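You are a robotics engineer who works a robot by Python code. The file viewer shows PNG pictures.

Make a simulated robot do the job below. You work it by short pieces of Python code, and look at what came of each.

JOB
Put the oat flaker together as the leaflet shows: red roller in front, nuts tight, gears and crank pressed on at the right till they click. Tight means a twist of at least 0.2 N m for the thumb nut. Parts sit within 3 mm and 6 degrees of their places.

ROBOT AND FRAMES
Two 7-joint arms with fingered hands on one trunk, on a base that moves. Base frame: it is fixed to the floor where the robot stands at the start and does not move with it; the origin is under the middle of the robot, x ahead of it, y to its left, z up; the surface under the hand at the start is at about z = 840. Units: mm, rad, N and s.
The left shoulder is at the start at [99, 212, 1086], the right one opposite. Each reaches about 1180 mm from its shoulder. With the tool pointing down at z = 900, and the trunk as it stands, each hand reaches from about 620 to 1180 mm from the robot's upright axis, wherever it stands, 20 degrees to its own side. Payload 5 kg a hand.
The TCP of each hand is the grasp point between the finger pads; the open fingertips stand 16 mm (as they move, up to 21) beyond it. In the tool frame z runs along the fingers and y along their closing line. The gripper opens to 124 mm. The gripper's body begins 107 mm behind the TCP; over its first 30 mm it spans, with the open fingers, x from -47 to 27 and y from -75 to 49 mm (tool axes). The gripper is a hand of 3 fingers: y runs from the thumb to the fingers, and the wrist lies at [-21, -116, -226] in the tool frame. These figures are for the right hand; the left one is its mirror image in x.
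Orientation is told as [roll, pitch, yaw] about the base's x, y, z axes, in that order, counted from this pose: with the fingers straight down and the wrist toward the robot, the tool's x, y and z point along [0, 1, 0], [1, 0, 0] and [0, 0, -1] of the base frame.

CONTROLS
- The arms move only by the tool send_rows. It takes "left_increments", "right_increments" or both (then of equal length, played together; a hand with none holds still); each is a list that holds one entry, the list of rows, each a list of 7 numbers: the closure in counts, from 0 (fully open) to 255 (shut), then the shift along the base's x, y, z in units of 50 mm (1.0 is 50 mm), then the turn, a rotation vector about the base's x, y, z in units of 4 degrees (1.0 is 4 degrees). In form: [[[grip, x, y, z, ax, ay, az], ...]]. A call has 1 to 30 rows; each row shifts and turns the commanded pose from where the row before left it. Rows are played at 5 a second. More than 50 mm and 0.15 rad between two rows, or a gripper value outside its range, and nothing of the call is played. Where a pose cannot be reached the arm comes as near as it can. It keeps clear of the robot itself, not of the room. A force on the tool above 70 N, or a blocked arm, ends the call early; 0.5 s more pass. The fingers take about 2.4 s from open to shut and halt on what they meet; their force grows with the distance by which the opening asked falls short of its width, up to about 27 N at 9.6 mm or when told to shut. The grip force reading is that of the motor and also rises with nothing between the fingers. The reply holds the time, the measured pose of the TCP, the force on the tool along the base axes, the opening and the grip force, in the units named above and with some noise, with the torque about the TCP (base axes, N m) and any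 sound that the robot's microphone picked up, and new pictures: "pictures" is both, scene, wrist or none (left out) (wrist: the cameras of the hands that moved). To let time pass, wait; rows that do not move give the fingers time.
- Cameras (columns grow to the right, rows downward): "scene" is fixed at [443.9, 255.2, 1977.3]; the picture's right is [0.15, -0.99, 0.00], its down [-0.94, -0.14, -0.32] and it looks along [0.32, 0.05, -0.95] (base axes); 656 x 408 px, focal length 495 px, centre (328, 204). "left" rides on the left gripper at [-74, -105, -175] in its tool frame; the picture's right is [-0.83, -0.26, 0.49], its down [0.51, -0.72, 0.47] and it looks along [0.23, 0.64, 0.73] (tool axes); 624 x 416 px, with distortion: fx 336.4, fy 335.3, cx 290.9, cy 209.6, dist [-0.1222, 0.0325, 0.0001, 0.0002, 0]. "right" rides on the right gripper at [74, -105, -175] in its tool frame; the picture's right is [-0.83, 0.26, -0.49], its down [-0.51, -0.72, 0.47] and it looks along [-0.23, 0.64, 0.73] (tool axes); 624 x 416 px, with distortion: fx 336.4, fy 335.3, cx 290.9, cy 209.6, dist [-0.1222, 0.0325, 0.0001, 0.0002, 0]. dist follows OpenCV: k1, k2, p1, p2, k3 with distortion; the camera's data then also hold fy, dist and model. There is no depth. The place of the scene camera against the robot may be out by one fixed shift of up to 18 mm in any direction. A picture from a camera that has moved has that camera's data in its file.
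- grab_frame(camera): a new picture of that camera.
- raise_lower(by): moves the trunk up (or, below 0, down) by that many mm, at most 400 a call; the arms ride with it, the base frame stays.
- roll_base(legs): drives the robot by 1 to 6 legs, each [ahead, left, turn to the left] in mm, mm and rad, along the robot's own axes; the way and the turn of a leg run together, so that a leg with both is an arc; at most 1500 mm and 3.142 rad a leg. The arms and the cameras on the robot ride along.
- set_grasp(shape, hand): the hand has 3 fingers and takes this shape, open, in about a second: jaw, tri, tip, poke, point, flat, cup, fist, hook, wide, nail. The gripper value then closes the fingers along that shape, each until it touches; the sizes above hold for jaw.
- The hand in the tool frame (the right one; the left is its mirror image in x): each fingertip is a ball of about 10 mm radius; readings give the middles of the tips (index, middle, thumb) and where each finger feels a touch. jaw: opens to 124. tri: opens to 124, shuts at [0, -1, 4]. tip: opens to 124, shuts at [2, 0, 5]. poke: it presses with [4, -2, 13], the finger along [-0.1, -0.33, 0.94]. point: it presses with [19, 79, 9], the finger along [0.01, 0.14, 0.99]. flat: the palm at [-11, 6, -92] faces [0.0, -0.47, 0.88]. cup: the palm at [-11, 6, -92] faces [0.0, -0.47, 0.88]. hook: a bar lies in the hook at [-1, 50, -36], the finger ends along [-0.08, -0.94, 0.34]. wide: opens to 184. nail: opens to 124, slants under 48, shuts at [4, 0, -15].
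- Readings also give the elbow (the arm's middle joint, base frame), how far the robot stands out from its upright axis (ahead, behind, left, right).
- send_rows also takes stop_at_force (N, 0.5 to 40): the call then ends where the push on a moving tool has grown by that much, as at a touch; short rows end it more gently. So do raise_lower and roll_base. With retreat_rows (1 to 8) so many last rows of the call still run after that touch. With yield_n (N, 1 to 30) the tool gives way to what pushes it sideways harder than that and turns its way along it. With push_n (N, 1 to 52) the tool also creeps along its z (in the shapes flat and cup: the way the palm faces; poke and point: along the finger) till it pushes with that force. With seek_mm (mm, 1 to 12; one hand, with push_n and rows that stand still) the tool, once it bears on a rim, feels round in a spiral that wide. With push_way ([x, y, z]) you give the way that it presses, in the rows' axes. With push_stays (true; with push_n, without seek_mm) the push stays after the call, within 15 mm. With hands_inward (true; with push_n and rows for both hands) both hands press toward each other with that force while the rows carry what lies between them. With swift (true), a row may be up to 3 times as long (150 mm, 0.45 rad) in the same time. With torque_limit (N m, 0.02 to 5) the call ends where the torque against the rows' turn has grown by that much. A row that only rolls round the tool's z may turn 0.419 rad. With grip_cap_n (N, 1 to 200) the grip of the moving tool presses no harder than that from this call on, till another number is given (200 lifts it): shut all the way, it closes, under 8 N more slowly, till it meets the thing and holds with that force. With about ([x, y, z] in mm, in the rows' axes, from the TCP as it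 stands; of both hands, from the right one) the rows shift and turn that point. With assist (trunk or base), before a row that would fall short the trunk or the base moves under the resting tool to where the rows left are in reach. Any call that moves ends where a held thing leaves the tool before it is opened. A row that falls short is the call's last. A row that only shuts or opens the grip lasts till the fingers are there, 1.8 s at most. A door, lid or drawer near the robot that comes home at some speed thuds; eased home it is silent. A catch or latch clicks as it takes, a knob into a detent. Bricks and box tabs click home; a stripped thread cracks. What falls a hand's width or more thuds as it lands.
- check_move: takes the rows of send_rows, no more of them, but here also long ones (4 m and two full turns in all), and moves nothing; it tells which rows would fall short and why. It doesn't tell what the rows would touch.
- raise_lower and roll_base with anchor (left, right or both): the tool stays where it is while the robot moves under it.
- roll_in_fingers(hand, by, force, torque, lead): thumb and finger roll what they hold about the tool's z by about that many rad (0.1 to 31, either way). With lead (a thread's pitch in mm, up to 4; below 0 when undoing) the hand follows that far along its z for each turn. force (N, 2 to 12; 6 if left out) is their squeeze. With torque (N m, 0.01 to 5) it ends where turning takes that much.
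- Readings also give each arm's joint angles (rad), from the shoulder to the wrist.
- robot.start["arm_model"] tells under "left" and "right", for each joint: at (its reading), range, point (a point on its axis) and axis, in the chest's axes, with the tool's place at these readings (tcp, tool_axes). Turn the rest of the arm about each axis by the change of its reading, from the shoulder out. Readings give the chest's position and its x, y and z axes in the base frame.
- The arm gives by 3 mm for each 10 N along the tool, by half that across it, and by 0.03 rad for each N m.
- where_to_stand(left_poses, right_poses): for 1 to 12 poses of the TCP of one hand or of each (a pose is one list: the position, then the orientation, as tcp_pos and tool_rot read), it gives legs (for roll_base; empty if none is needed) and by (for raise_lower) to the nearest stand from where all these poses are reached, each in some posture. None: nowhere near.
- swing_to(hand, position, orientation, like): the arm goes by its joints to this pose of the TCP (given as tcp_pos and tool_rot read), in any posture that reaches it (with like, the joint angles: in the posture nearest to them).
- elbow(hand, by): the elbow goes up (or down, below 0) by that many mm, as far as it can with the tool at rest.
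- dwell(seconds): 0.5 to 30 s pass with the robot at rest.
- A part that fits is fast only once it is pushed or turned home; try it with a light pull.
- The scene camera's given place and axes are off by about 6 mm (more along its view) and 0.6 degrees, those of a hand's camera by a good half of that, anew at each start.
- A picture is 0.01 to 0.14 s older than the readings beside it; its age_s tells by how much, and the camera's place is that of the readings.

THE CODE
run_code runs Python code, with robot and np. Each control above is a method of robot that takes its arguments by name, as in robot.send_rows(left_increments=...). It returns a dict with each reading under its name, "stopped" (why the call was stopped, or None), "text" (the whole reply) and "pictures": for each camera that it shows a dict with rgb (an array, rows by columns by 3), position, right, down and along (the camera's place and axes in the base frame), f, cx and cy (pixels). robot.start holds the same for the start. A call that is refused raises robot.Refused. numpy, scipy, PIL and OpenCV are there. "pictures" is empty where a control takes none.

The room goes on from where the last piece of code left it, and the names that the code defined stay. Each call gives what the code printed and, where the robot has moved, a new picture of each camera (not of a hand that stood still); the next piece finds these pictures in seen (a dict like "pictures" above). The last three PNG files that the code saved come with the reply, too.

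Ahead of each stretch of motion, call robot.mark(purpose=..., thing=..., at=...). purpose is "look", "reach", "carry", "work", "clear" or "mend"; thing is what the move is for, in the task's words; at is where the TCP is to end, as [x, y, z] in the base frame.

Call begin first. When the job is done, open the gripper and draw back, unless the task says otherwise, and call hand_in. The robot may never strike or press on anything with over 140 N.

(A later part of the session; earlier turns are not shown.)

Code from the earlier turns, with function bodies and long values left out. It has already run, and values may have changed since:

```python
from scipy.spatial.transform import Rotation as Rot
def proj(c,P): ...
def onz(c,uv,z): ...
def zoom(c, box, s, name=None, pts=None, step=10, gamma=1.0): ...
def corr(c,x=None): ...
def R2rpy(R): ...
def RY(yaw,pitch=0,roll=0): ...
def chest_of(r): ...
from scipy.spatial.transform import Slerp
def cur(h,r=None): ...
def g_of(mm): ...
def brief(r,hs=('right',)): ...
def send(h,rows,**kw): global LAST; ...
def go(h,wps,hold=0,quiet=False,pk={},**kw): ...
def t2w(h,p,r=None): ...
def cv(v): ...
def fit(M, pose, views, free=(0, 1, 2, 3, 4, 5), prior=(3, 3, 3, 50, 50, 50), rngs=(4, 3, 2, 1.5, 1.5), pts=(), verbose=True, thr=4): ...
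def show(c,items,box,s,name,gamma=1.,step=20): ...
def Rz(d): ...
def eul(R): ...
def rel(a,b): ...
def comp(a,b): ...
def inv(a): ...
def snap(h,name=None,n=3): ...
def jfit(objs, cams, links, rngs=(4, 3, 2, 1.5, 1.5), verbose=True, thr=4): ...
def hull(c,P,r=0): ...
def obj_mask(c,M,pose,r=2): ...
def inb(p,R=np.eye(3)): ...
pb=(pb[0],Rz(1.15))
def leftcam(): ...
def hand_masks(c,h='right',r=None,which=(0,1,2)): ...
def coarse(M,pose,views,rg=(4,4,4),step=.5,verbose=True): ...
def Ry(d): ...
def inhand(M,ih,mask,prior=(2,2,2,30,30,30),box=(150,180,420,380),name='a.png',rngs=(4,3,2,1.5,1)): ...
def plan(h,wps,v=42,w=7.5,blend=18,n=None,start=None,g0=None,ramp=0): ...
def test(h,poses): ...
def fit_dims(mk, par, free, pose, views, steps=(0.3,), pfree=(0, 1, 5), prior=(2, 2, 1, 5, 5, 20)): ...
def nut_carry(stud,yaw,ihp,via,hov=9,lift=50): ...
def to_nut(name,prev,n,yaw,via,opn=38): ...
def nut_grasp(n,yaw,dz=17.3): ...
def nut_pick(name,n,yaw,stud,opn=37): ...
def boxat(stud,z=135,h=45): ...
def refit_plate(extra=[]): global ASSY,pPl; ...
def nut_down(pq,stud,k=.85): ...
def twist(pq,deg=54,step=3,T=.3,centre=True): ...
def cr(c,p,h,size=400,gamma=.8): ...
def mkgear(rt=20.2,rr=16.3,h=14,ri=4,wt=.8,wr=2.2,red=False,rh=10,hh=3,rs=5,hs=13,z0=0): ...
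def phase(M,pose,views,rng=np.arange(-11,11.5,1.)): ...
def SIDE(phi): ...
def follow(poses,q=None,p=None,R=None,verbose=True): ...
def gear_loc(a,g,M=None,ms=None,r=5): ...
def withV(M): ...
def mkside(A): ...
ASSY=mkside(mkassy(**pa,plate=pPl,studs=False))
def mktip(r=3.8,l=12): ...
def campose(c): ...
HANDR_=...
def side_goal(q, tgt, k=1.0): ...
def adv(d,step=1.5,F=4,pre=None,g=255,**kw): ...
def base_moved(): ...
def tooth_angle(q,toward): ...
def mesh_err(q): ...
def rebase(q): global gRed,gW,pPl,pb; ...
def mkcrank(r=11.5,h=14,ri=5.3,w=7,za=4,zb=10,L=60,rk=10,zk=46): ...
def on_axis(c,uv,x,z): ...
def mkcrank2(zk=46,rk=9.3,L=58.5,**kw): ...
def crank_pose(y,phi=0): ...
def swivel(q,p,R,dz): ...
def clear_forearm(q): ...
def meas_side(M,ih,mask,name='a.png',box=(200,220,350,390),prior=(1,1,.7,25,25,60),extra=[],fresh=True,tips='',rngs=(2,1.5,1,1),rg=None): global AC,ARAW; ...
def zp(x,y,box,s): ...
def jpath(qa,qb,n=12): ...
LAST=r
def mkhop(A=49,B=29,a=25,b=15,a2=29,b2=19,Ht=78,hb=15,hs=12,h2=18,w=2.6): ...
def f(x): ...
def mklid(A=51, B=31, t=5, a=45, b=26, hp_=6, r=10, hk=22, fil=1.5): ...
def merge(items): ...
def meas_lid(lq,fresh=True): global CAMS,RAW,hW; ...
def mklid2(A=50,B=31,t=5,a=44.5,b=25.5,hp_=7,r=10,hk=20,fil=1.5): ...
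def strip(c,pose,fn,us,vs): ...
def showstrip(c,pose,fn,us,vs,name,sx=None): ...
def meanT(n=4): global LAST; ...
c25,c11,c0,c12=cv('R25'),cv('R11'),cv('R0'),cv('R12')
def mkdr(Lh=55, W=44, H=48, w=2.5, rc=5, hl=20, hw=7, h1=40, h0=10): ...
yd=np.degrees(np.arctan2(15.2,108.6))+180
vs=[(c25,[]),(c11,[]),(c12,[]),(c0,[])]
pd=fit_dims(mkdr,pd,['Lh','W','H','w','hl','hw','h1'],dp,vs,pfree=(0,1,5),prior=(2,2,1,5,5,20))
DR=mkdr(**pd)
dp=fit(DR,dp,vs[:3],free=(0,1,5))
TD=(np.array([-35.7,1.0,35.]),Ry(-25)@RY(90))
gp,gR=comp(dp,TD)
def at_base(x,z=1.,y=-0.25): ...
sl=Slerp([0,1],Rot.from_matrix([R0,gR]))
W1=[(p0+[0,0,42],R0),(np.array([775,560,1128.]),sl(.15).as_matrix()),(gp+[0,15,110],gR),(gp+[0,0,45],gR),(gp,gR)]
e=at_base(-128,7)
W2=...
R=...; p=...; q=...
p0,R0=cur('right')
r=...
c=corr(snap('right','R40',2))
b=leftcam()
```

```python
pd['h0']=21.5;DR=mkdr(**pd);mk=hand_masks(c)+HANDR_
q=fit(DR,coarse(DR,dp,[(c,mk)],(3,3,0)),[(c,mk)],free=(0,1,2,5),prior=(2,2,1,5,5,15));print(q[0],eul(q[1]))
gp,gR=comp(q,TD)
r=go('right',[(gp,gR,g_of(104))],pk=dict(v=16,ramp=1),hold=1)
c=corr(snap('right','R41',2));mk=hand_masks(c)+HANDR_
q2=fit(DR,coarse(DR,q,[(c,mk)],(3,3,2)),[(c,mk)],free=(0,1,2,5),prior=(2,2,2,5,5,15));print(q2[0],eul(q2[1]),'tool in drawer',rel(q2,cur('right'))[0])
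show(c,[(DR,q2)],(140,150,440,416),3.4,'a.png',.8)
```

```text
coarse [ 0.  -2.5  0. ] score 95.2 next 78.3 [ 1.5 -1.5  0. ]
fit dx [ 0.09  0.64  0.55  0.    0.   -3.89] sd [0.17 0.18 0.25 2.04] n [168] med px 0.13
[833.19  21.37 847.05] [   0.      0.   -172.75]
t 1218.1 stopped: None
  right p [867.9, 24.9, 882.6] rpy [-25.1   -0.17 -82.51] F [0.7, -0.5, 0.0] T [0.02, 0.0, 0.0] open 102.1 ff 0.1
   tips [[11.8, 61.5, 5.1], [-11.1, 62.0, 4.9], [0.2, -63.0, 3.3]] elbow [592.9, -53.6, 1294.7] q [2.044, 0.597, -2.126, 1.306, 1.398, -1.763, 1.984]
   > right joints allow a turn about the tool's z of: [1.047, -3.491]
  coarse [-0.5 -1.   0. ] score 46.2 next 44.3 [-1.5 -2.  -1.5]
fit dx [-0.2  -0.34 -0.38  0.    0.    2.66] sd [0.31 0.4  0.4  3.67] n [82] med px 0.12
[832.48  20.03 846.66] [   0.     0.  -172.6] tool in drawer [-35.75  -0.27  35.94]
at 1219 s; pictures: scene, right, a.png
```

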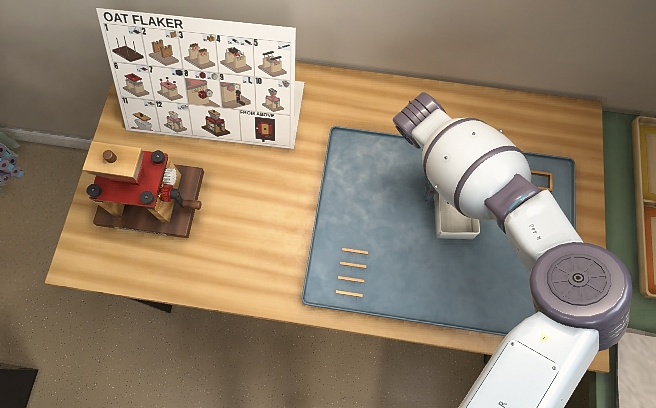

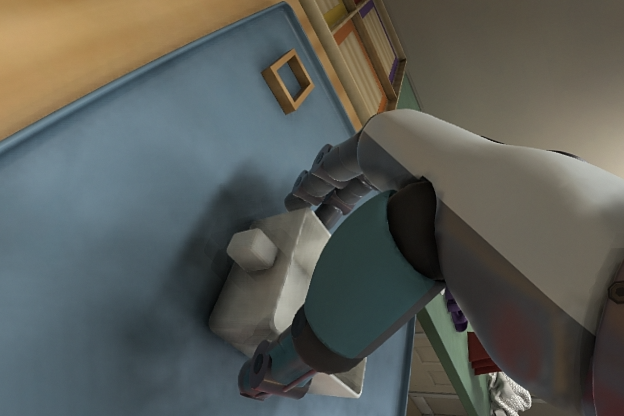

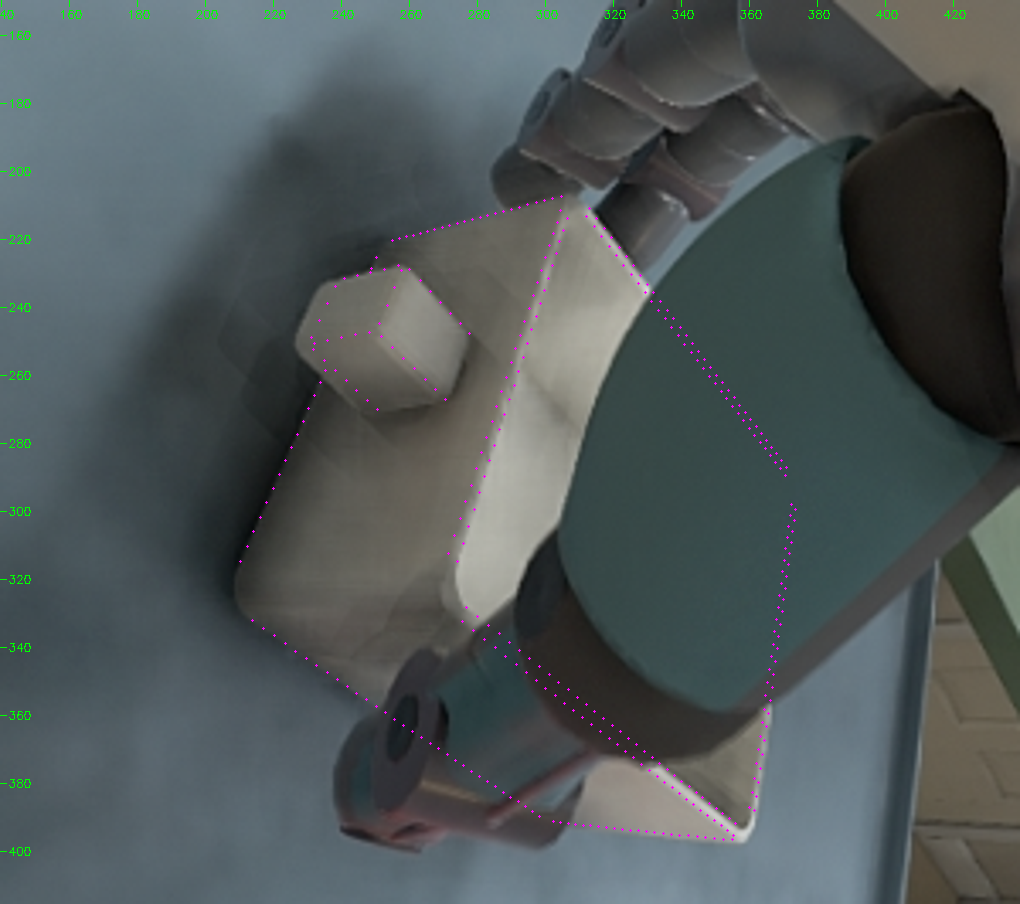

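```python
pd['h0']=18;DR=mkdr(**pd)
r=send('right',[[255,0,0,0,0,0,0]]*2,grip_cap_n=13);brief(r)
IH=rel(cur('right'),q2);mk=hand_masks(corr(snap('right',None,1)))+HANDR_
IH=inhand(DR,IH,mk,prior=(1.5,1.5,1,10,10,15),name=None,rngs=(3,2,1.5,1))
p0,R0=cur('right')
robot.mark(purpose='carry',thing='drawer',at=at_base(-51,1)[0].tolist())
r=go('right',[(p0+[0,0,25],None,255)],pk=dict(n=3))
IH=inhand(DR,IH,mk,prior=(1.5,1.5,1.5,30,30,15),box=(170,170,420,416))
```

```text
t 1222.5 stopped: None
  right p [868.3, 24.9, 882.3] rpy [-25.1   -0.17 -82.39] F [0.0, 0.8, 0.1] T [0.02, -0.01, 0.02] open 82.1 ff 12.7
   tips [[11.7, 48.5, 4.7], [-11.9, 48.7, 5.6], [-0.2, -53.3, 3.8]] elbow [590.4, -55.1, 1292.5] q [2.044, 0.597, -2.124, 1.306, 1.396, -1.761, 1.984]
   > left_mean force: [0.1, -0.08, -0.07]
   > right_mean force: [0.12, 0.03, -0.08]
   > right_touch: [[12.3, 41.7, 4.7], [-12.1, 41.4, 4.0], [0.2, -45.7, 4.8]]
   > right joints allow a turn about the tool's z of: [1.047, -3.491]
t 1222.5 in hand [-16.97  -1.51  46.71] world rot [   0.02   -0.08 -172.3 ]
t 1224.3 stopped: None
  right p [867.5, 26.2, 905.7] rpy [-24.92  -0.11 -82.33] F [0.2, 0.8, -1.0] T [0.03, -0.03, 0.0] open 82.1 ff 13.1
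   tips [[11.7, 48.5, 4.7], [-11.9, 48.7, 5.6], [-0.2, -53.3, 3.8]] elbow [584.3, -60.9, 1302.9] q [2.072, 0.613, -2.11, 1.333, 1.4, -1.792, 1.979]
   > right_touch: [[11.3, 41.6, 5.0], [-12.3, 41.8, 5.2], [0.1, -46.7, 4.2]]
   > right joints allow a turn about the tool's z of: [0.873, -3.491]
t 1224.3 in hand [-16.51  -1.62  46.21] world rot [   0.05    0.51 -172.07]
at 1225 s; pictures: scene, right, a.png
```

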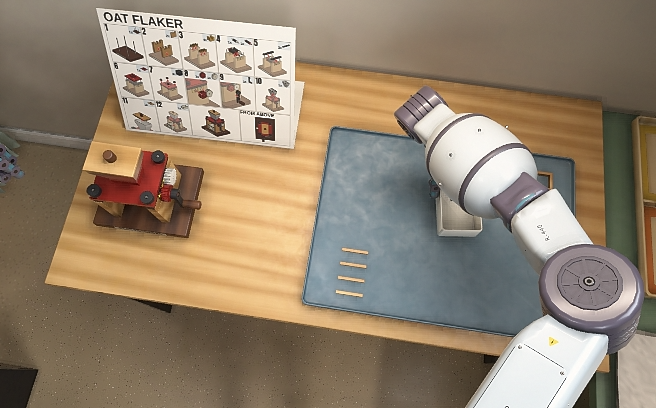

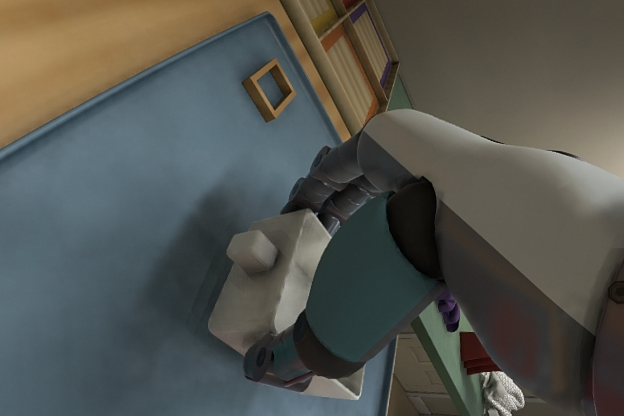

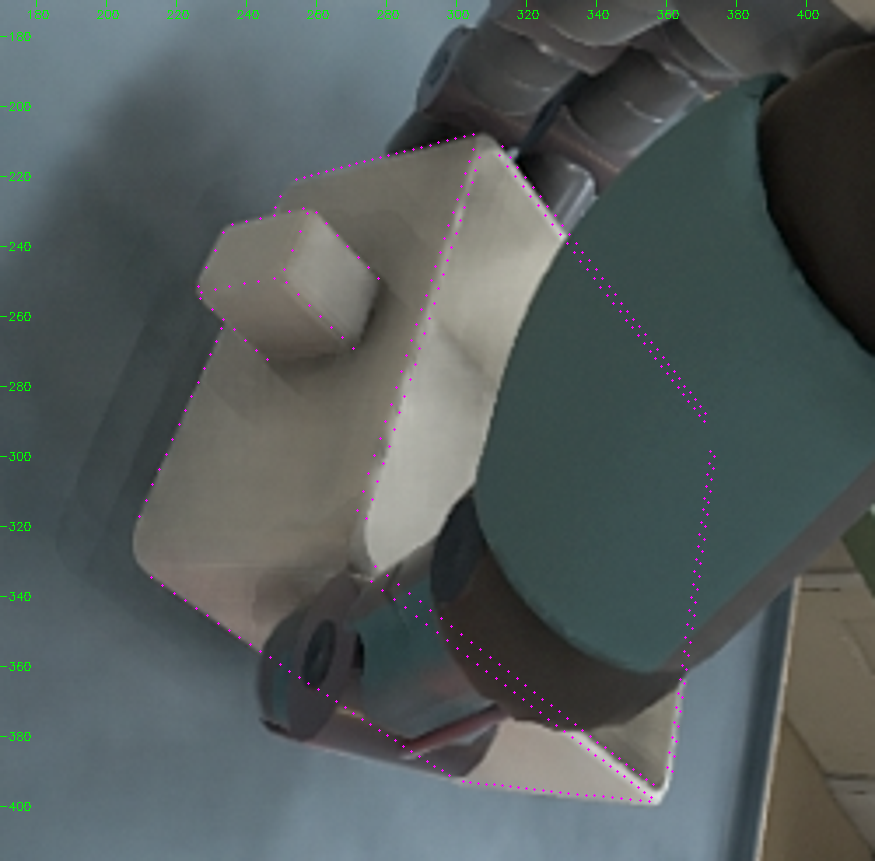

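```python
def dgoal(x,z,y=-.25): return comp(inb([x,y,z],np.eye(3)),inv(IH))
e=dgoal(-130,8);p0,R0=cur('right')
W=[(p0+[-4,12,35],R0,255),(np.array([800,150,955.]),Rz(55)@R0),(np.array([700,340,955.]),Rz(115)@R0),(np.array([598,570,938.]),e[1]),(e[0]+[-10,-22,14],e[1]),e]
r=go('right',W,pk=dict(v=40,w=7,blend=16,ramp=3),hold=1)
a,b=corr(snap('right','R42',2)),leftcam();RAW=(a,b);dq=comp(cur('right'),IH);print(rel(pb,dq)[0])
show(b,[(DR,dq),(ASSY,pb)],(424,170,624,416),4,'a.png',.7);show(a,[(DR,dq),(ASSY,pb)],(170,100,624,416),2.4,'b.png',.7)
```

```text
t 1234.6 stopped: None
  right p [605.2, 730.7, 908.1] rpy [-25.38  -0.11  89.61] F [-0.2, 0.7, -0.5] T [0.0, 0.02, 0.03] open 82.1 ff 13.2
   tips [[11.7, 48.5, 4.7], [-13.9, 49.3, 5.1], [-0.2, -53.3, 3.8]] elbow [655.5, 233.9, 1307.6] q [2.054, -0.028, -2.0, 1.963, 0.621, -0.833, 0.771]
   > right_touch: [[12.4, 42.3, 4.5], [-13.7, 42.2, 5.5], [-0.2, -45.8, 5.4]]
   > right joints allow a turn about the tool's z of: [1.571, -0.524]
[-129.4    -1.57    8.35]
at 1236 s; pictures: scene, right, a.png, b.png
```

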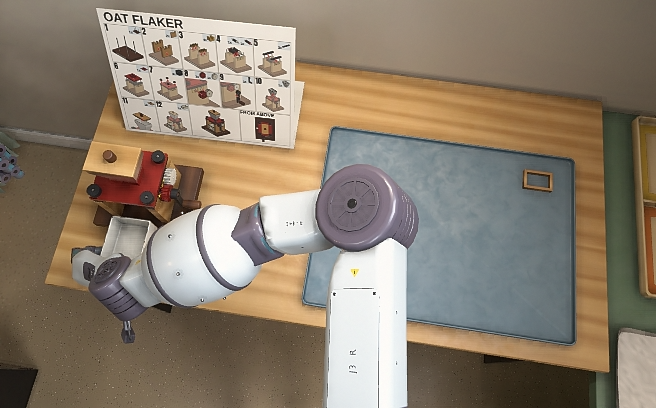

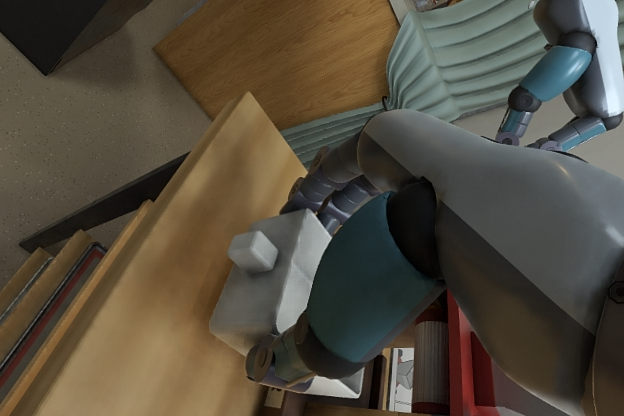

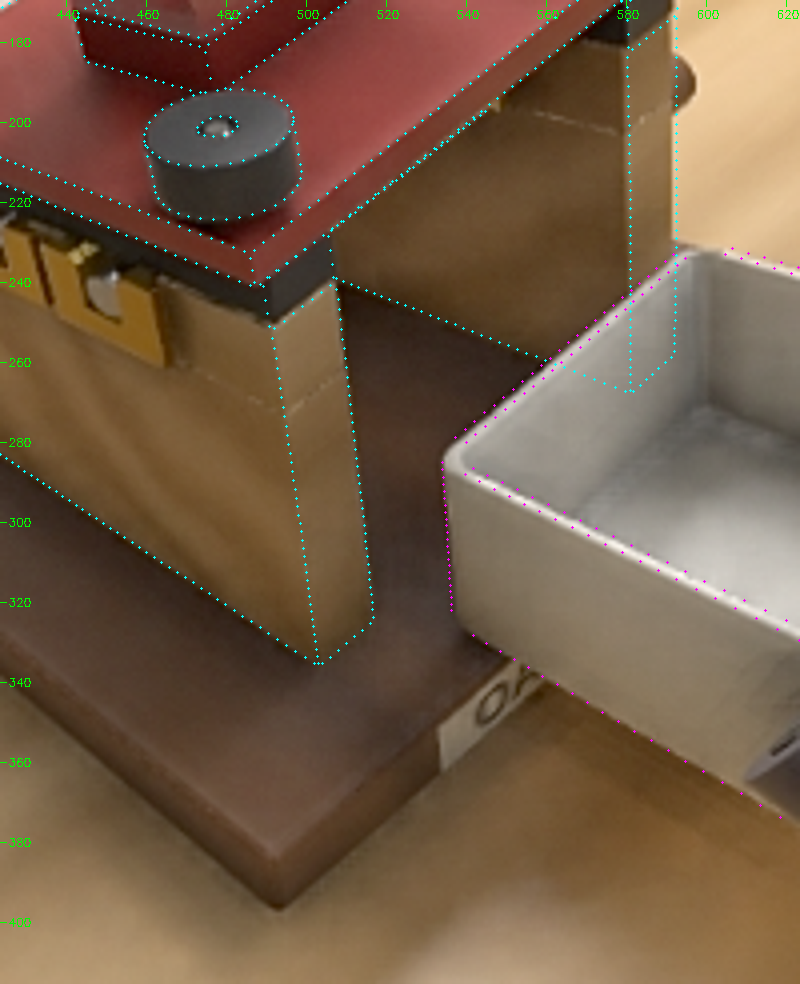

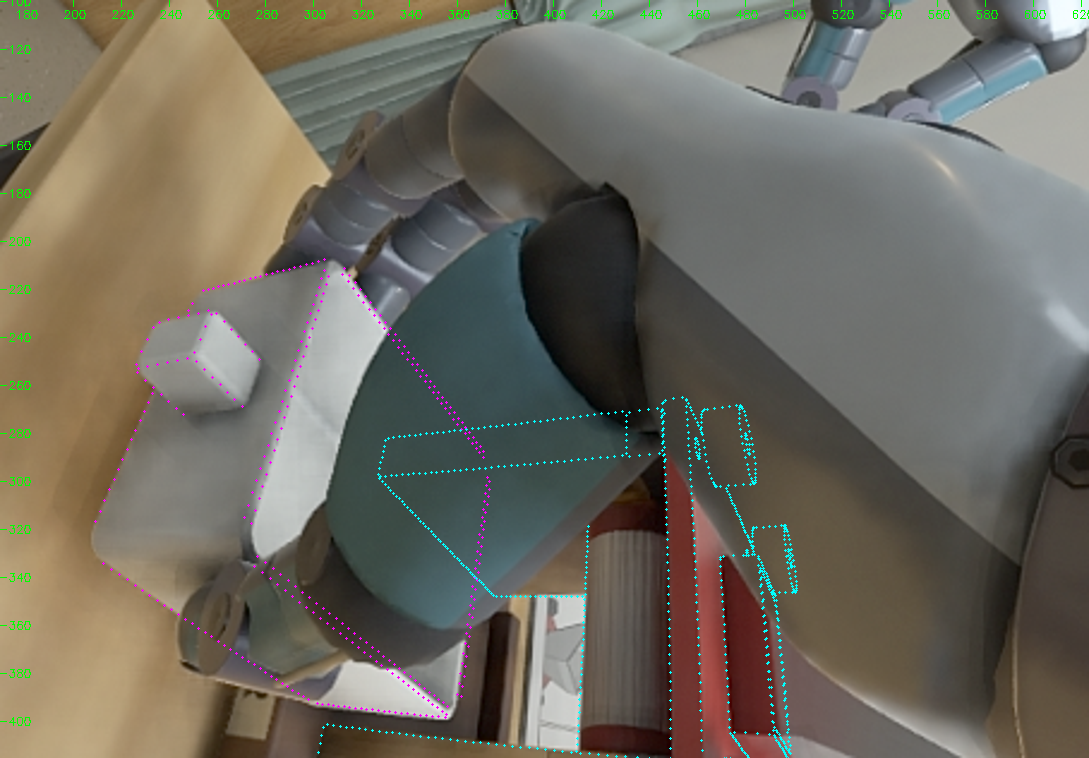

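```python
def meas_dr(dq,fresh=True,prior=(2,2,2,15,15,15),rg=(2,2,2),useR=True):
    global RAW,CAMS
    if fresh: RAW=(corr(snap('right',None,1)),leftcam())
    a,b=RAW;mR=hand_masks(a)+HANDR_;mL=hand_masks(b)
    def front(c):   # parts of the flaker that hide the drawer
        M=[]
        for lo,hi in (((-60,47.3,0),(60,65.3,112)),((-60,-65.8,0),(60,-47.8,112)),((-60,-66,100),(60,66,121))):
            if c is b and lo[1]<-60 and lo[2]==0: continue
            if c is a and lo[1]>40: continue
            P=np.array([[x,y,z] for x in (lo[0],hi[0]) for y in (lo[1],hi[1]) for z in (lo[2],hi[2])],float)
            M.append(hull(c,pb[0]+P@pb[1].T,[1.5]*8))
        return M
    L=[(1,1,mL+[obj_mask(b,DR,dq,3)])]+([(1,0,mR+[obj_mask(a,DR,dq,3)])] if useR else [])
    L0=[(0,1,mL+front(b))]+([(0,0,mR+front(a))] if useR else [])
    O,C=jfit([(DR,dq,[0]*6),(ASSY,pb,[0]*6)],[(a,[2,2,2,3,3,3]),(b,[.3,.3,.3,.7,.7,.7])],L,rngs=(4,3,2,1.5),verbose=False)
    q=coarse(DR,dq,[(C[l[1]],l[2]) for l in L0],rg)
    O,C=jfit([(DR,q,list(prior)),(ASSY,pb,[0]*6)],[(C[0],[1.5,1.5,1.5,2.5,2.5,2.5]),(C[1],[.2,.2,.2,.5,.5,.5])],L0+L,rngs=(2.5,2,1.5,1,1))
    CAMS=C;z=rel(pb,O[0]);print('drawer in base',z[0],eul(z[1]),'in hand',rel(cur('right'),O[0])[0])
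    show(C[1],[(DR,O[0]),(ASSY,pb)],(464,170,624,400),4,'a.png',.7);show(C[0],[(DR,O[0]),(ASSY,pb)],(170,170,520,416),3,'b.png',.7)
    return O[0]
dq2=meas_dr(dq,False)
```

```text
coarse [-0.5 -0.5 -0.5] score 145.9 next 129.7 [-1.5  1.   1. ]
  obj [-0.36 -0.19 -0.19 -5.29 11.24 -0.1 ] sd [0.27 0.35 0.37 4.23 4.76 4.67]
  cam [-0.15  0.06 -0.35  0.47 -0.25 -0.87] sd [0.58 0.61 0.46 2.21 2.03 2.1 ]
  cam [-0.12  0.01 -0.16  0.02  0.08 -0.01] sd [0.15 0.13 0.17 0.41 0.38 0.43]
  n [136, 96, 823, 95] med px 0.17
drawer in base [-130.26   -2.25    7.66] [-0.26  0.7  -0.77] in hand [-15.45  -2.31  46.47]
at 1236 s; pictures: a.png, b.png
```

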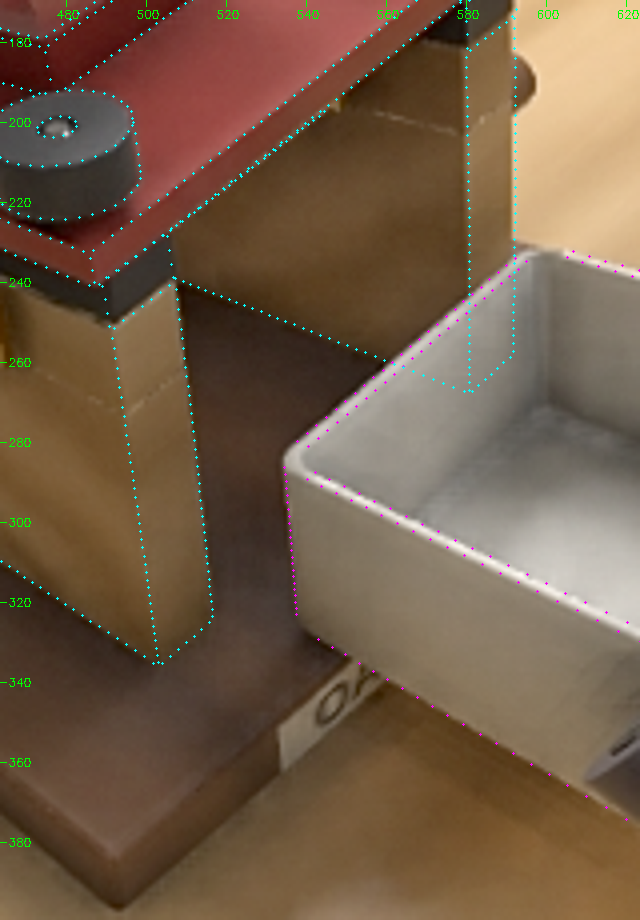

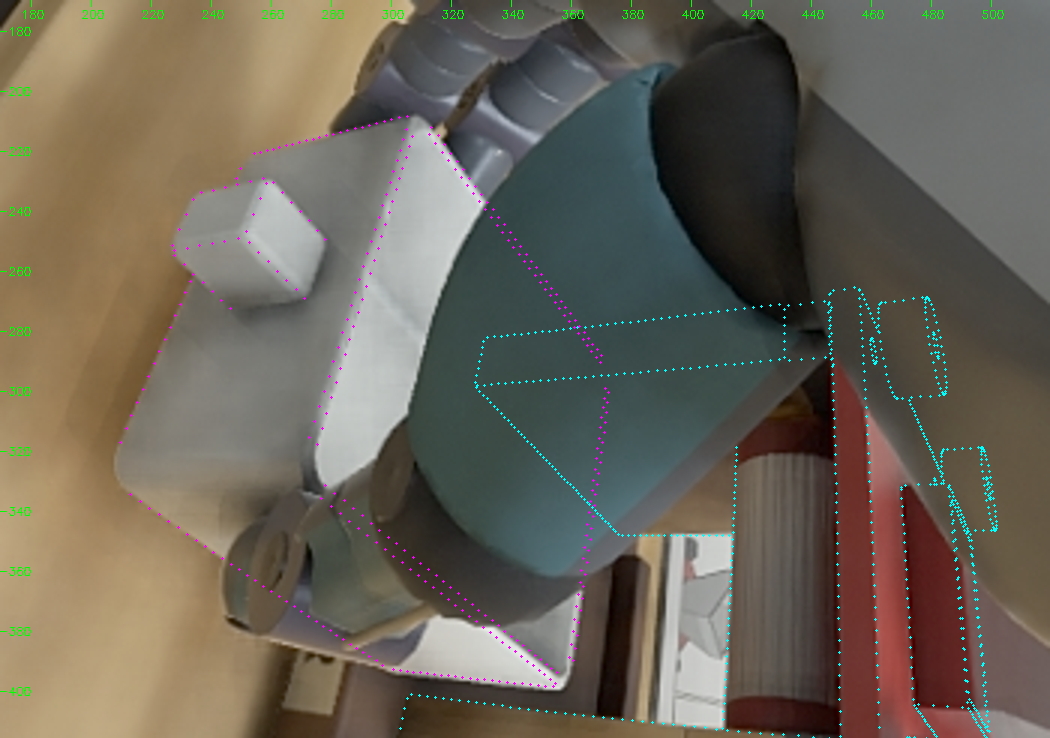

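```python
IH=rel(cur('right'),dq2)
rows=plan('right',[dgoal(-122,6.5)],n=3)
ga,gb=dgoal(-122,6.5),dgoal(-54,4.5);dd=(gb[0]-ga[0])/50/14
rows+=[[255]+dd.tolist()+[0,0,0]]*14+[[255,0,0,0,0,0,0]]
r=send('right',rows,stop_at_force=3);brief(r);print(rel(pb,comp(cur('right'),IH))[0])
dq3=meas_dr(comp(cur('right'),IH))
print('tips in base',[rel(pb,(t,np.eye(3)))[0].round(1) for t in t2w('right',np.array(LAST['right_fingertips']))])
```

```text
t 1241.7 stopped: None
  right p [679.9, 732.2, 905.2] rpy [-26.24  -0.29  90.53] F [-0.3, -0.3, -0.8] T [0.01, -0.01, 0.0] open 81.4 ff 13.4
   tips [[11.5, 48.5, 5.5], [-13.4, 47.9, 5.0], [1.0, -52.0, 3.9]] elbow [654.6, 225.5, 1318.3] q [2.086, -0.01, -2.037, 1.826, 0.684, -0.67, 0.661]
   > right_touch: [[12.0, 41.7, 5.0], [-11.8, 41.8, 4.8], [0.8, -46.6, 3.9]]
   > right joints allow a turn about the tool's z of: [1.745, -0.524]
[-54.98  -0.94   5.27]
  coarse [0.5 0.5 0.5] score 83.8 next 80.8 [ 1.   1.5 -1.5]
  obj [-0.21 -0.25 -0.73 -2.73 16.81 -2.27] sd [0.3  0.35 0.43 7.93 5.61 5.38]
  cam [ 0.12  0.21  0.55 -0.97  0.29 -1.43] sd [0.48 0.5  0.37 2.03 1.99 1.95]
  cam [-0.07 -0.   -0.15  0.04  0.   -0.02] sd [0.15 0.13 0.17 0.42 0.39 0.44]
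  n [31, 96, 633, 112] med px 0.18
drawer in base [-54.69  -0.69   5.04] [-0.24  0.8   0.01] in hand [-15.61  -2.07  46.81]
tips in base [array([-97.2,  49.8,  30.4]), array([-75.1,  49.1,  41.8]), array([-88.7, -50.7,  35.9])]
at 1242 s; pictures: scene, right, a.png, b.png
```

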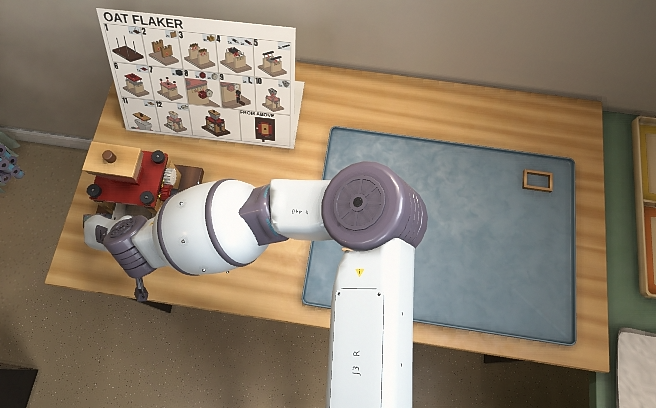

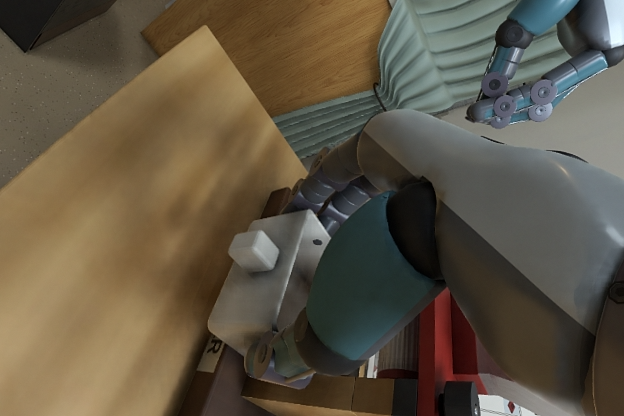

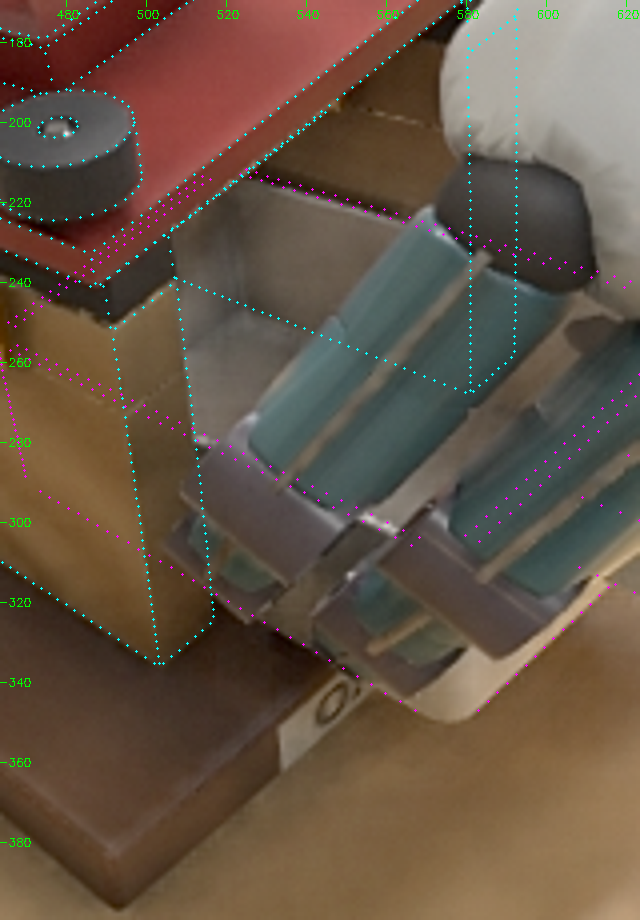

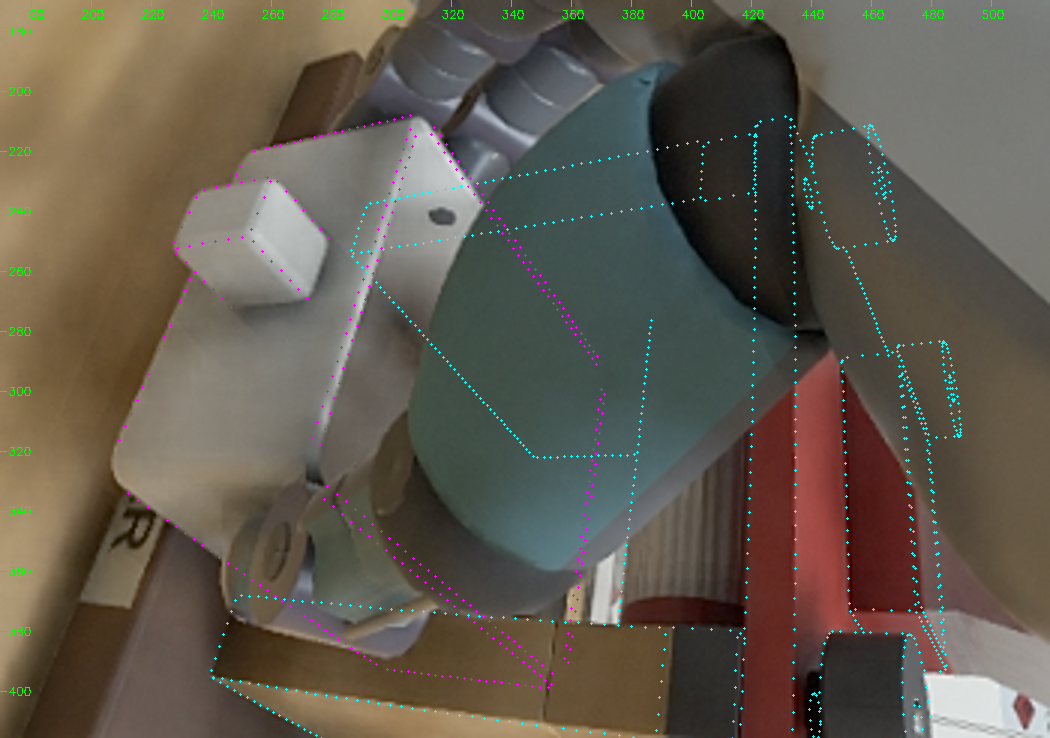

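```python
IH=rel(cur('right'),dq3)
r=send('right',[[255,0,.25/50,-1.5/50,0,0,0]]*2+[[255,0,0,-1.5/50,0,0,0]]*4,stop_at_force=2.5);brief(r);print(rel(pb,comp(cur('right'),IH))[0])
dq4=meas_dr(comp(cur('right'),IH))
```

```text
t 1245.8 stopped: stopped in row 5 (right hand): the force on the tool changed by as much as was asked; the commanded pose now lies on the row's line, as far along as the tool got
  right p [679.8, 735.1, 903.2] rpy [-26.41  -0.4   90.64] F [0.1, -0.3, 0.4] T [0.02, -0.03, 0.0] open 81.4 ff 13.0
   tips [[12.1, 47.0, 5.1], [-13.4, 47.9, 5.0], [0.7, -52.3, 4.2]] elbow [656.0, 224.1, 1317.0] q [2.079, -0.012, -2.037, 1.82, 0.677, -0.672, 0.661]
   > right_touch: [[11.6, 42.3, 5.0], [-13.0, 42.0, 4.8], [0.4, -44.8, 4.3]]
   > right joints allow a turn about the tool's z of: [1.745, -0.349]
   > stopped in row 5 (right hand): the force on the tool changed by as much as was asked; the commanded pose now lies on the row's line, as far along as the tool got
[-54.65   2.34   3.14]
  coarse [ 1.5 -1.5 -2. ] score 77.5 next 69.0 [ 0. -2. -1.]
  obj [  0.46   0.16   0.5   -0.82 -12.43   1.86] sd [0.31 0.34 0.4  8.53 4.99 5.21]
  cam [ 0.28  0.21  0.46 -0.8  -0.4  -0.46] sd [0.49 0.5  0.36 2.07 2.02 2.  ]
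  cam [-0.08 -0.   -0.16  0.05 -0.    0.03] sd [0.15 0.13 0.17 0.42 0.39 0.45]
  n [39, 96, 634, 106] med px 0.18
drawer in base [-52.7    0.98   1.64] [-0.18 -0.08  0.23] in hand [-16.69  -3.44  49.01]
at 1246 s; pictures: scene, right, a.png, b.png
```

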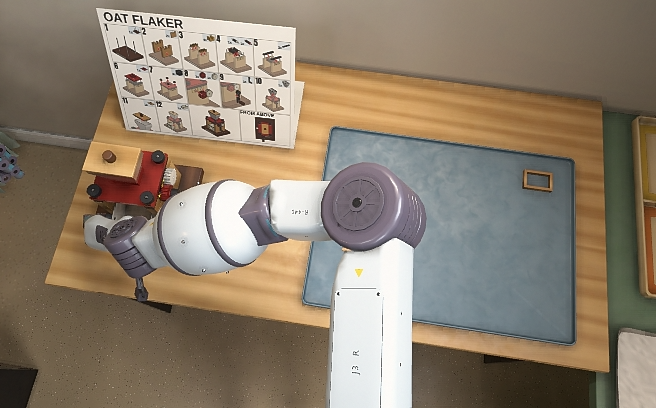

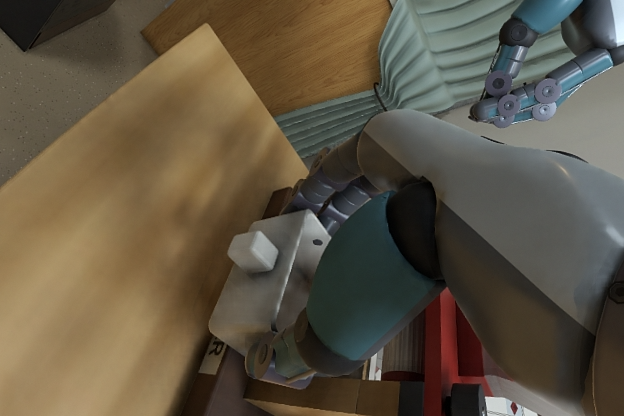

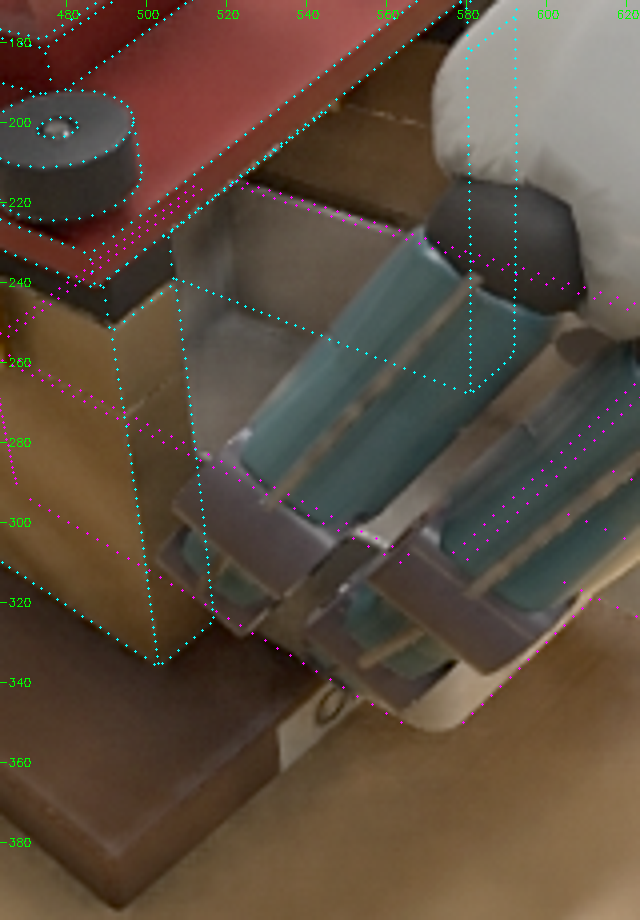

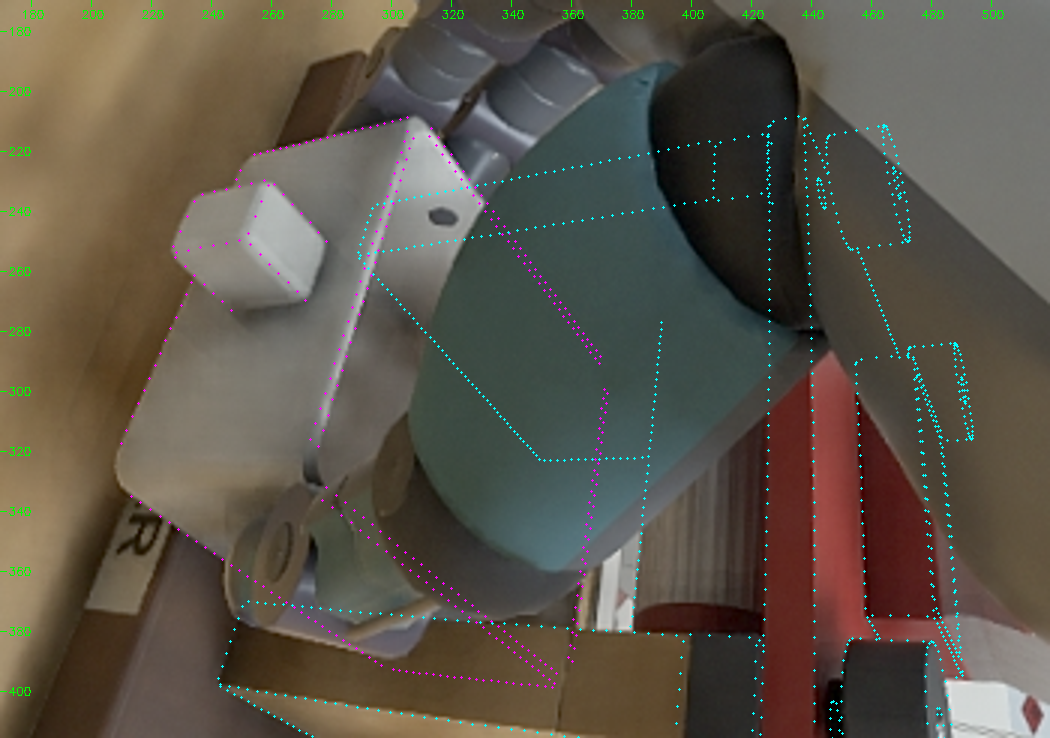

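```python
p0,R0=cur('right');u_=pb[1][:,0];v_=pb[1][:,1]
Td=rel(dq4,(p0,R0));print('tool in drawer',Td[0])
R1=Rz(10.4)@pb[1]@Ry(-25)@RY(90)
mid=R1@((np.array([-12.5,31.5,5])+np.array([0,-33,3.8]))/2)
# readings err by some mm, so go by the pose seen relative to the drawer
T_true=np.array([-36.6,1.8,36.])
want=np.array([-56-10-5,0,27.])-pb[1].T@mid
dlt=pb[1]@(want-T_true);print(want,dlt)
robot.mark(purpose='reach',thing='drawer',at=(p0+dlt).tolist())
r=send('right',[[g_of(101),0,0,0,0,0,0]]);print(r['right_opening'],r['right_force'])
r=go('right',[(p0-26*u_,R0,g_of(101)),(p0+dlt,R1,g_of(101))],pk=dict(v=12,w=3,blend=8),quiet=True)
r=send('right',[[g_of(44),0,0,0,0,0,0]]);brief(r)
dq5=meas_dr(dq4,prior=(1.5,1.5,.3,3,3,10),rg=(2,2,0))
print('tips in drawer',[rel(dq5,(t,np.eye(3)))[0].round(1) for t in t2w('right',np.array(LAST['right_fingertips']))])
```

```text
tool in drawer [-36.68   3.22  36.56]
[-78.54  -0.62  28.35] [-41.91  -2.89  -7.65]
103.2 [-0.1, -0.1, 0.4]
t 1253.0 stopped: None
  right p [639.2, 730.8, 894.7] rpy [-24.87  -0.23 100.73] F [-1.4, -2.5, 0.1] T [-0.05, 0.02, -0.06] open 44.4 ff 0.0
   tips [[11.7, 31.1, 5.0], [-12.0, 33.6, 4.4], [-0.4, -36.1, 4.2]] elbow [654.6, 223.7, 1330.6] q [2.114, -0.01, -2.079, 1.873, 0.705, -0.536, 0.574]
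   > left_mean force: [-0.18, -0.12, -0.06]
   > right_mean force: [-0.19, -1.53, -0.01]
   > right_touch: [-, -, [-7.0, -39.0, 14.7]]
   > right joints allow a turn about the tool's z of: [1.92, -0.524]
  coarse [1.5 2.  0. ] score 94.7 next 87.9 [0.5 0.5 0. ]
  obj [-0.02  0.08  0.04 -0.24 -0.33 -3.67] sd [0.35 0.41 0.25 2.72 2.65 7.31]
  cam [-0.05  0.49 -0.24 -0.2  -0.01  0.41] sd [0.57 0.72 0.68 2.29 2.07 2.29]
  cam [-0.1  -0.02 -0.2   0.03  0.12 -0.  ] sd [0.15 0.13 0.17 0.42 0.39 0.44]
  n [97, 49, 681, 62] med px 0.21
drawer in base [-51.19   3.04   1.68] [-0.19 -0.1   0.02] in hand [-59.18 -11.25  58.18]
tips in drawer [array([-92.7,  26.4,  18.9]), array([-72.2,  32.5,  29.4]), array([-70.5, -37.9,  24.2])]
at 1254 s; pictures: scene, right, a.png, b.png
```

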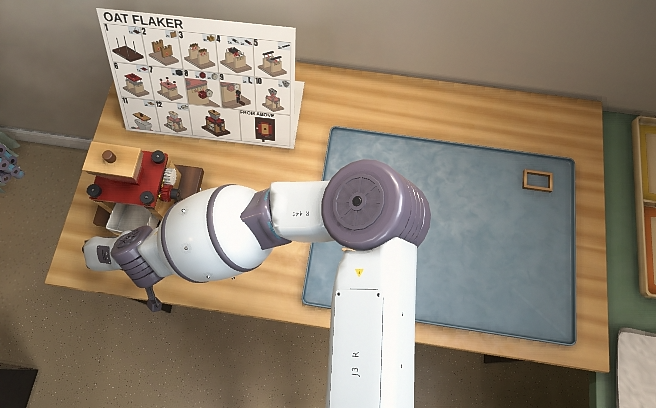

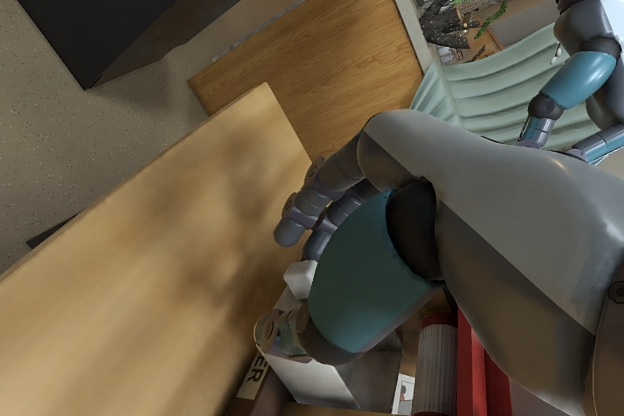

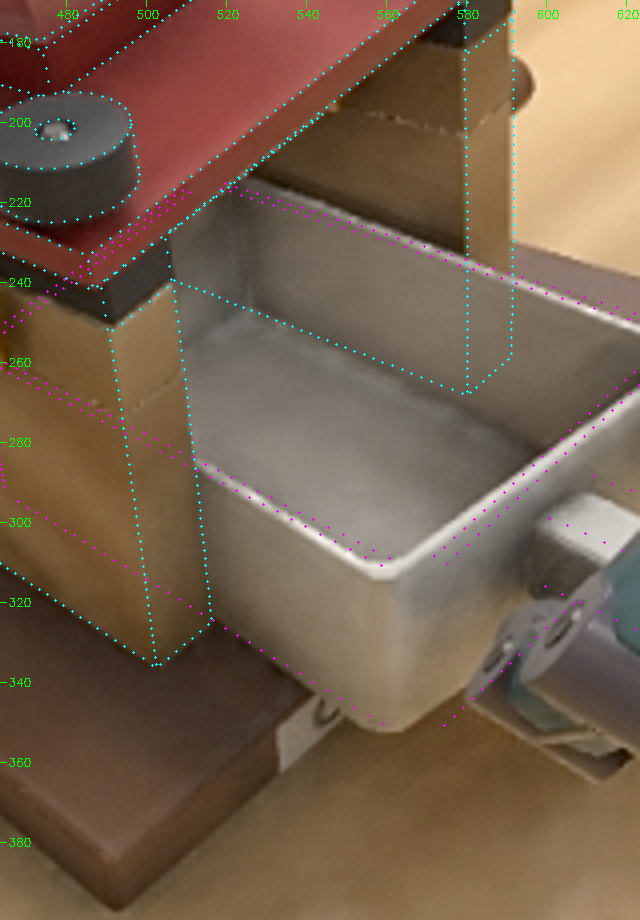

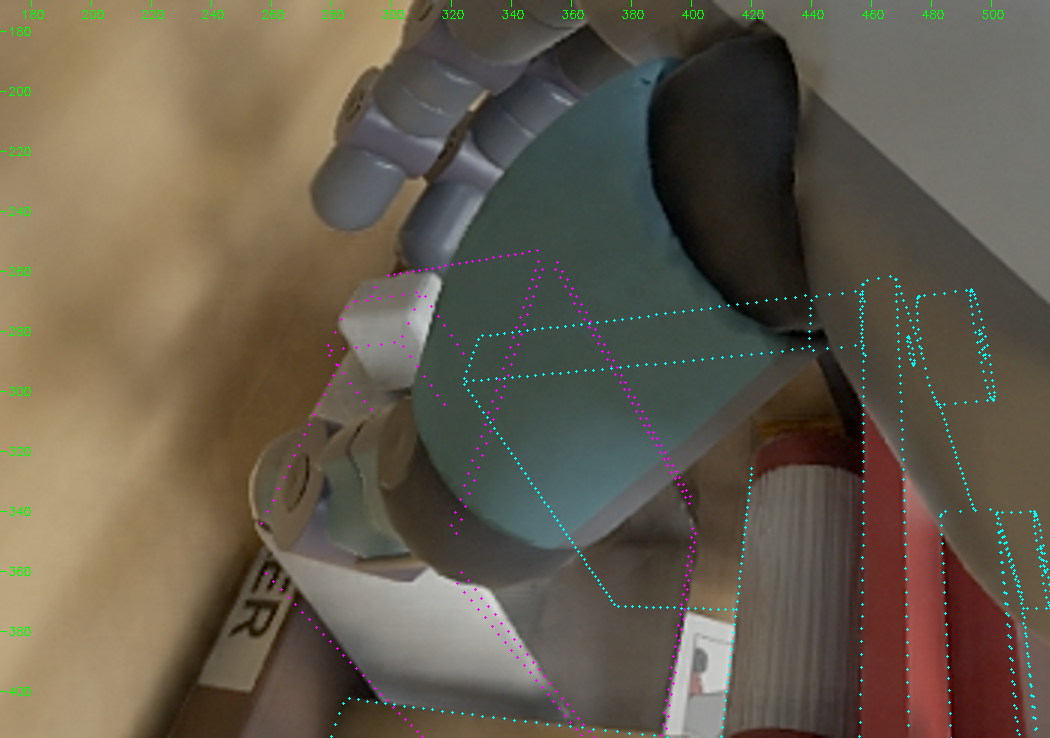

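```python
a,b=CAMS
best=[]
for yw in np.arange(-7,1,1.):
    for dx in (-3,0,3):
        q=inb([-52.5+dx,2.5,1.2],Rz(yw))
        try:
            q=fit(DR,q,[(b,hand_masks(b)+[np.array([[380,100],[520,100],[509,236],[518,325],[380,416]],np.int32)] if False else hand_masks(b)+[hull(b,pb[0]+np.array([[x,y,z] for x in (-60,60) for y in (47,66) for z in (0,121)],float)@pb[1].T,[2]*8),hull(b,pb[0]+np.array([[x,y,z] for x in (-60,60) for y in (-66,66) for z in (100,121)],float)@pb[1].T,[2]*8)])],free=(0,1,5),prior=(5,5,1,5,5,80),verbose=False)
            z=rel(pb,q);best.append(np.r_[z[0][:2],eul(z[1])[2]].round(1))
        except Exception as ex: print(ex)
print(np.array(best))
for u,zz in (((559,314),49.5),((562,352),1.2),((513,286),49.5),((528,214),49.5),((620,250),49.5)):print(u,rel(pb,(onz(b,np.array(u,float),pb[0][2]+zz),np.eye(3)))[0].round(1))
```

```text
[[-53.5   1.5  -5.6]
 [-51.1   1.3  -5.6]
 [-51.1   1.3  -5.6]
 [-53.5   1.5  -5.6]
 [-51.1   1.3  -5.6]
 [-51.1   1.3  -5.6]
 [-53.5   1.5  -5.6]
 [-51.1   1.3  -5.6]
 [-51.1   1.3  -5.6]
 [-53.5   1.5  -5.6]
 [-51.1   1.3  -5.6]
 [-51.1   1.3  -5.6]
 [-53.5   1.5  -5.6]
 [-51.1   1.3  -5.6]
 [-51.1   1.3  -5.6]
 [-53.5   1.5  -5.6]
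 [-51.1   1.3  -5.6]
 [-51.1   1.3  -5.6]
 [-53.5   1.5  -5.6]
 [-51.1   1.3  -5.6]
 [-51.1   1.3  -5.6]
 [-53.5   1.5  -5.6]
 [-51.1   1.3  -5.6]
 [-51.1   1.3  -5.6]]
(559, 314) [-101.3   49.3   49.5]
(562, 352) [-101.5   46.5    1.2]
(513, 286) [-59.4  45.7  49.5]
(528, 214) [ -7.3 -47.3  49.5]
(620, 250) [-96.5 -37.8  49.5]
at 1254 s; pictures: none, as the robot has not moved
```

```python
robot.mark(purpose='work',thing='drawer',at=(cur('right')[0]+58*u_-3*v_).tolist())
def row(g,a,b_,c_=0): return [g]+((a*u_+b_*v_+[0,0,c_])/50).tolist()+[0,0,0]
g1=g_of(32)
r=send('right',[row(g_of(44),-4,0),row(g1,0,3.5),row(g1,0,0)]);print(r['right_opening'],r['right_force'],r.get('right_touch'))
rows=[row(g1,3,0)]*2+[row(g1,4,-1.4)]*5+[row(g1,4,0)]*3
r=send('right',rows,stop_at_force=3.5);brief(r)
def dr_left(init):
    b=leftcam();ms=hand_masks(b)+[hull(b,pb[0]+np.array([[x,y,z] for x in (-60,60) for y in (47,66) for z in (0,121)],float)@pb[1].T,[2]*8),hull(b,pb[0]+np.array([[x,y,z] for x in (-60,60) for y in (-66,66) for z in (100,121)],float)@pb[1].T,[2]*8)]
    O,C=jfit([(ASSY,pb,[0]*6)],[(b,[.7,.7,.7,1,1,1])],[(0,0,hand_masks(b)+[obj_mask(b,DR,init,6)])],rngs=(3,2,1.5,1),verbose=False);b=C[0]
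    q=coarse(DR,init,[(b,ms)],(5,4,0));q=fit(DR,q,[(b,ms)],free=(0,1,5),prior=(4,4,1,5,5,60));z=rel(pb,q);print('drawer in base',z[0],eul(z[1]))
    show(b,[(DR,q),(ASSY,pb)],(464,170,624,400),4,'a.png',.7);return q
dq6=dr_left(inb([-24,.5,1.2],Rz(-1)))
```

```text
34.6 [-0.6, -1.0, 0.3] None
t 1257.8 stopped: None
  right p [673.0, 727.9, 894.3] rpy [-24.87  -0.29 100.96] F [-0.4, 0.1, -0.8] T [0.01, -0.02, 0.02] open 33.0 ff 0.0
   tips [[12.1, 26.2, 4.5], [-12.2, 26.6, 5.1], [0.1, -26.9, 2.3]] elbow [655.4, 220.8, 1340.2] q [2.136, -0.009, -2.108, 1.805, 0.764, -0.452, 0.515]
   > right joints allow a turn about the tool's z of: [2.094, -0.349]
  coarse [ 3. -1.  0.] score 55.2 next 49.8 [3. 1. 0.]
fit dx [ 0.51  1.61  0.    0.    0.   18.85] sd [0.07 0.18 3.21] n [93] med px 0.145
drawer in base [-20.48   1.07   1.2 ] [0.   0.   0.08]
at 1258 s; pictures: scene, right, a.png
```

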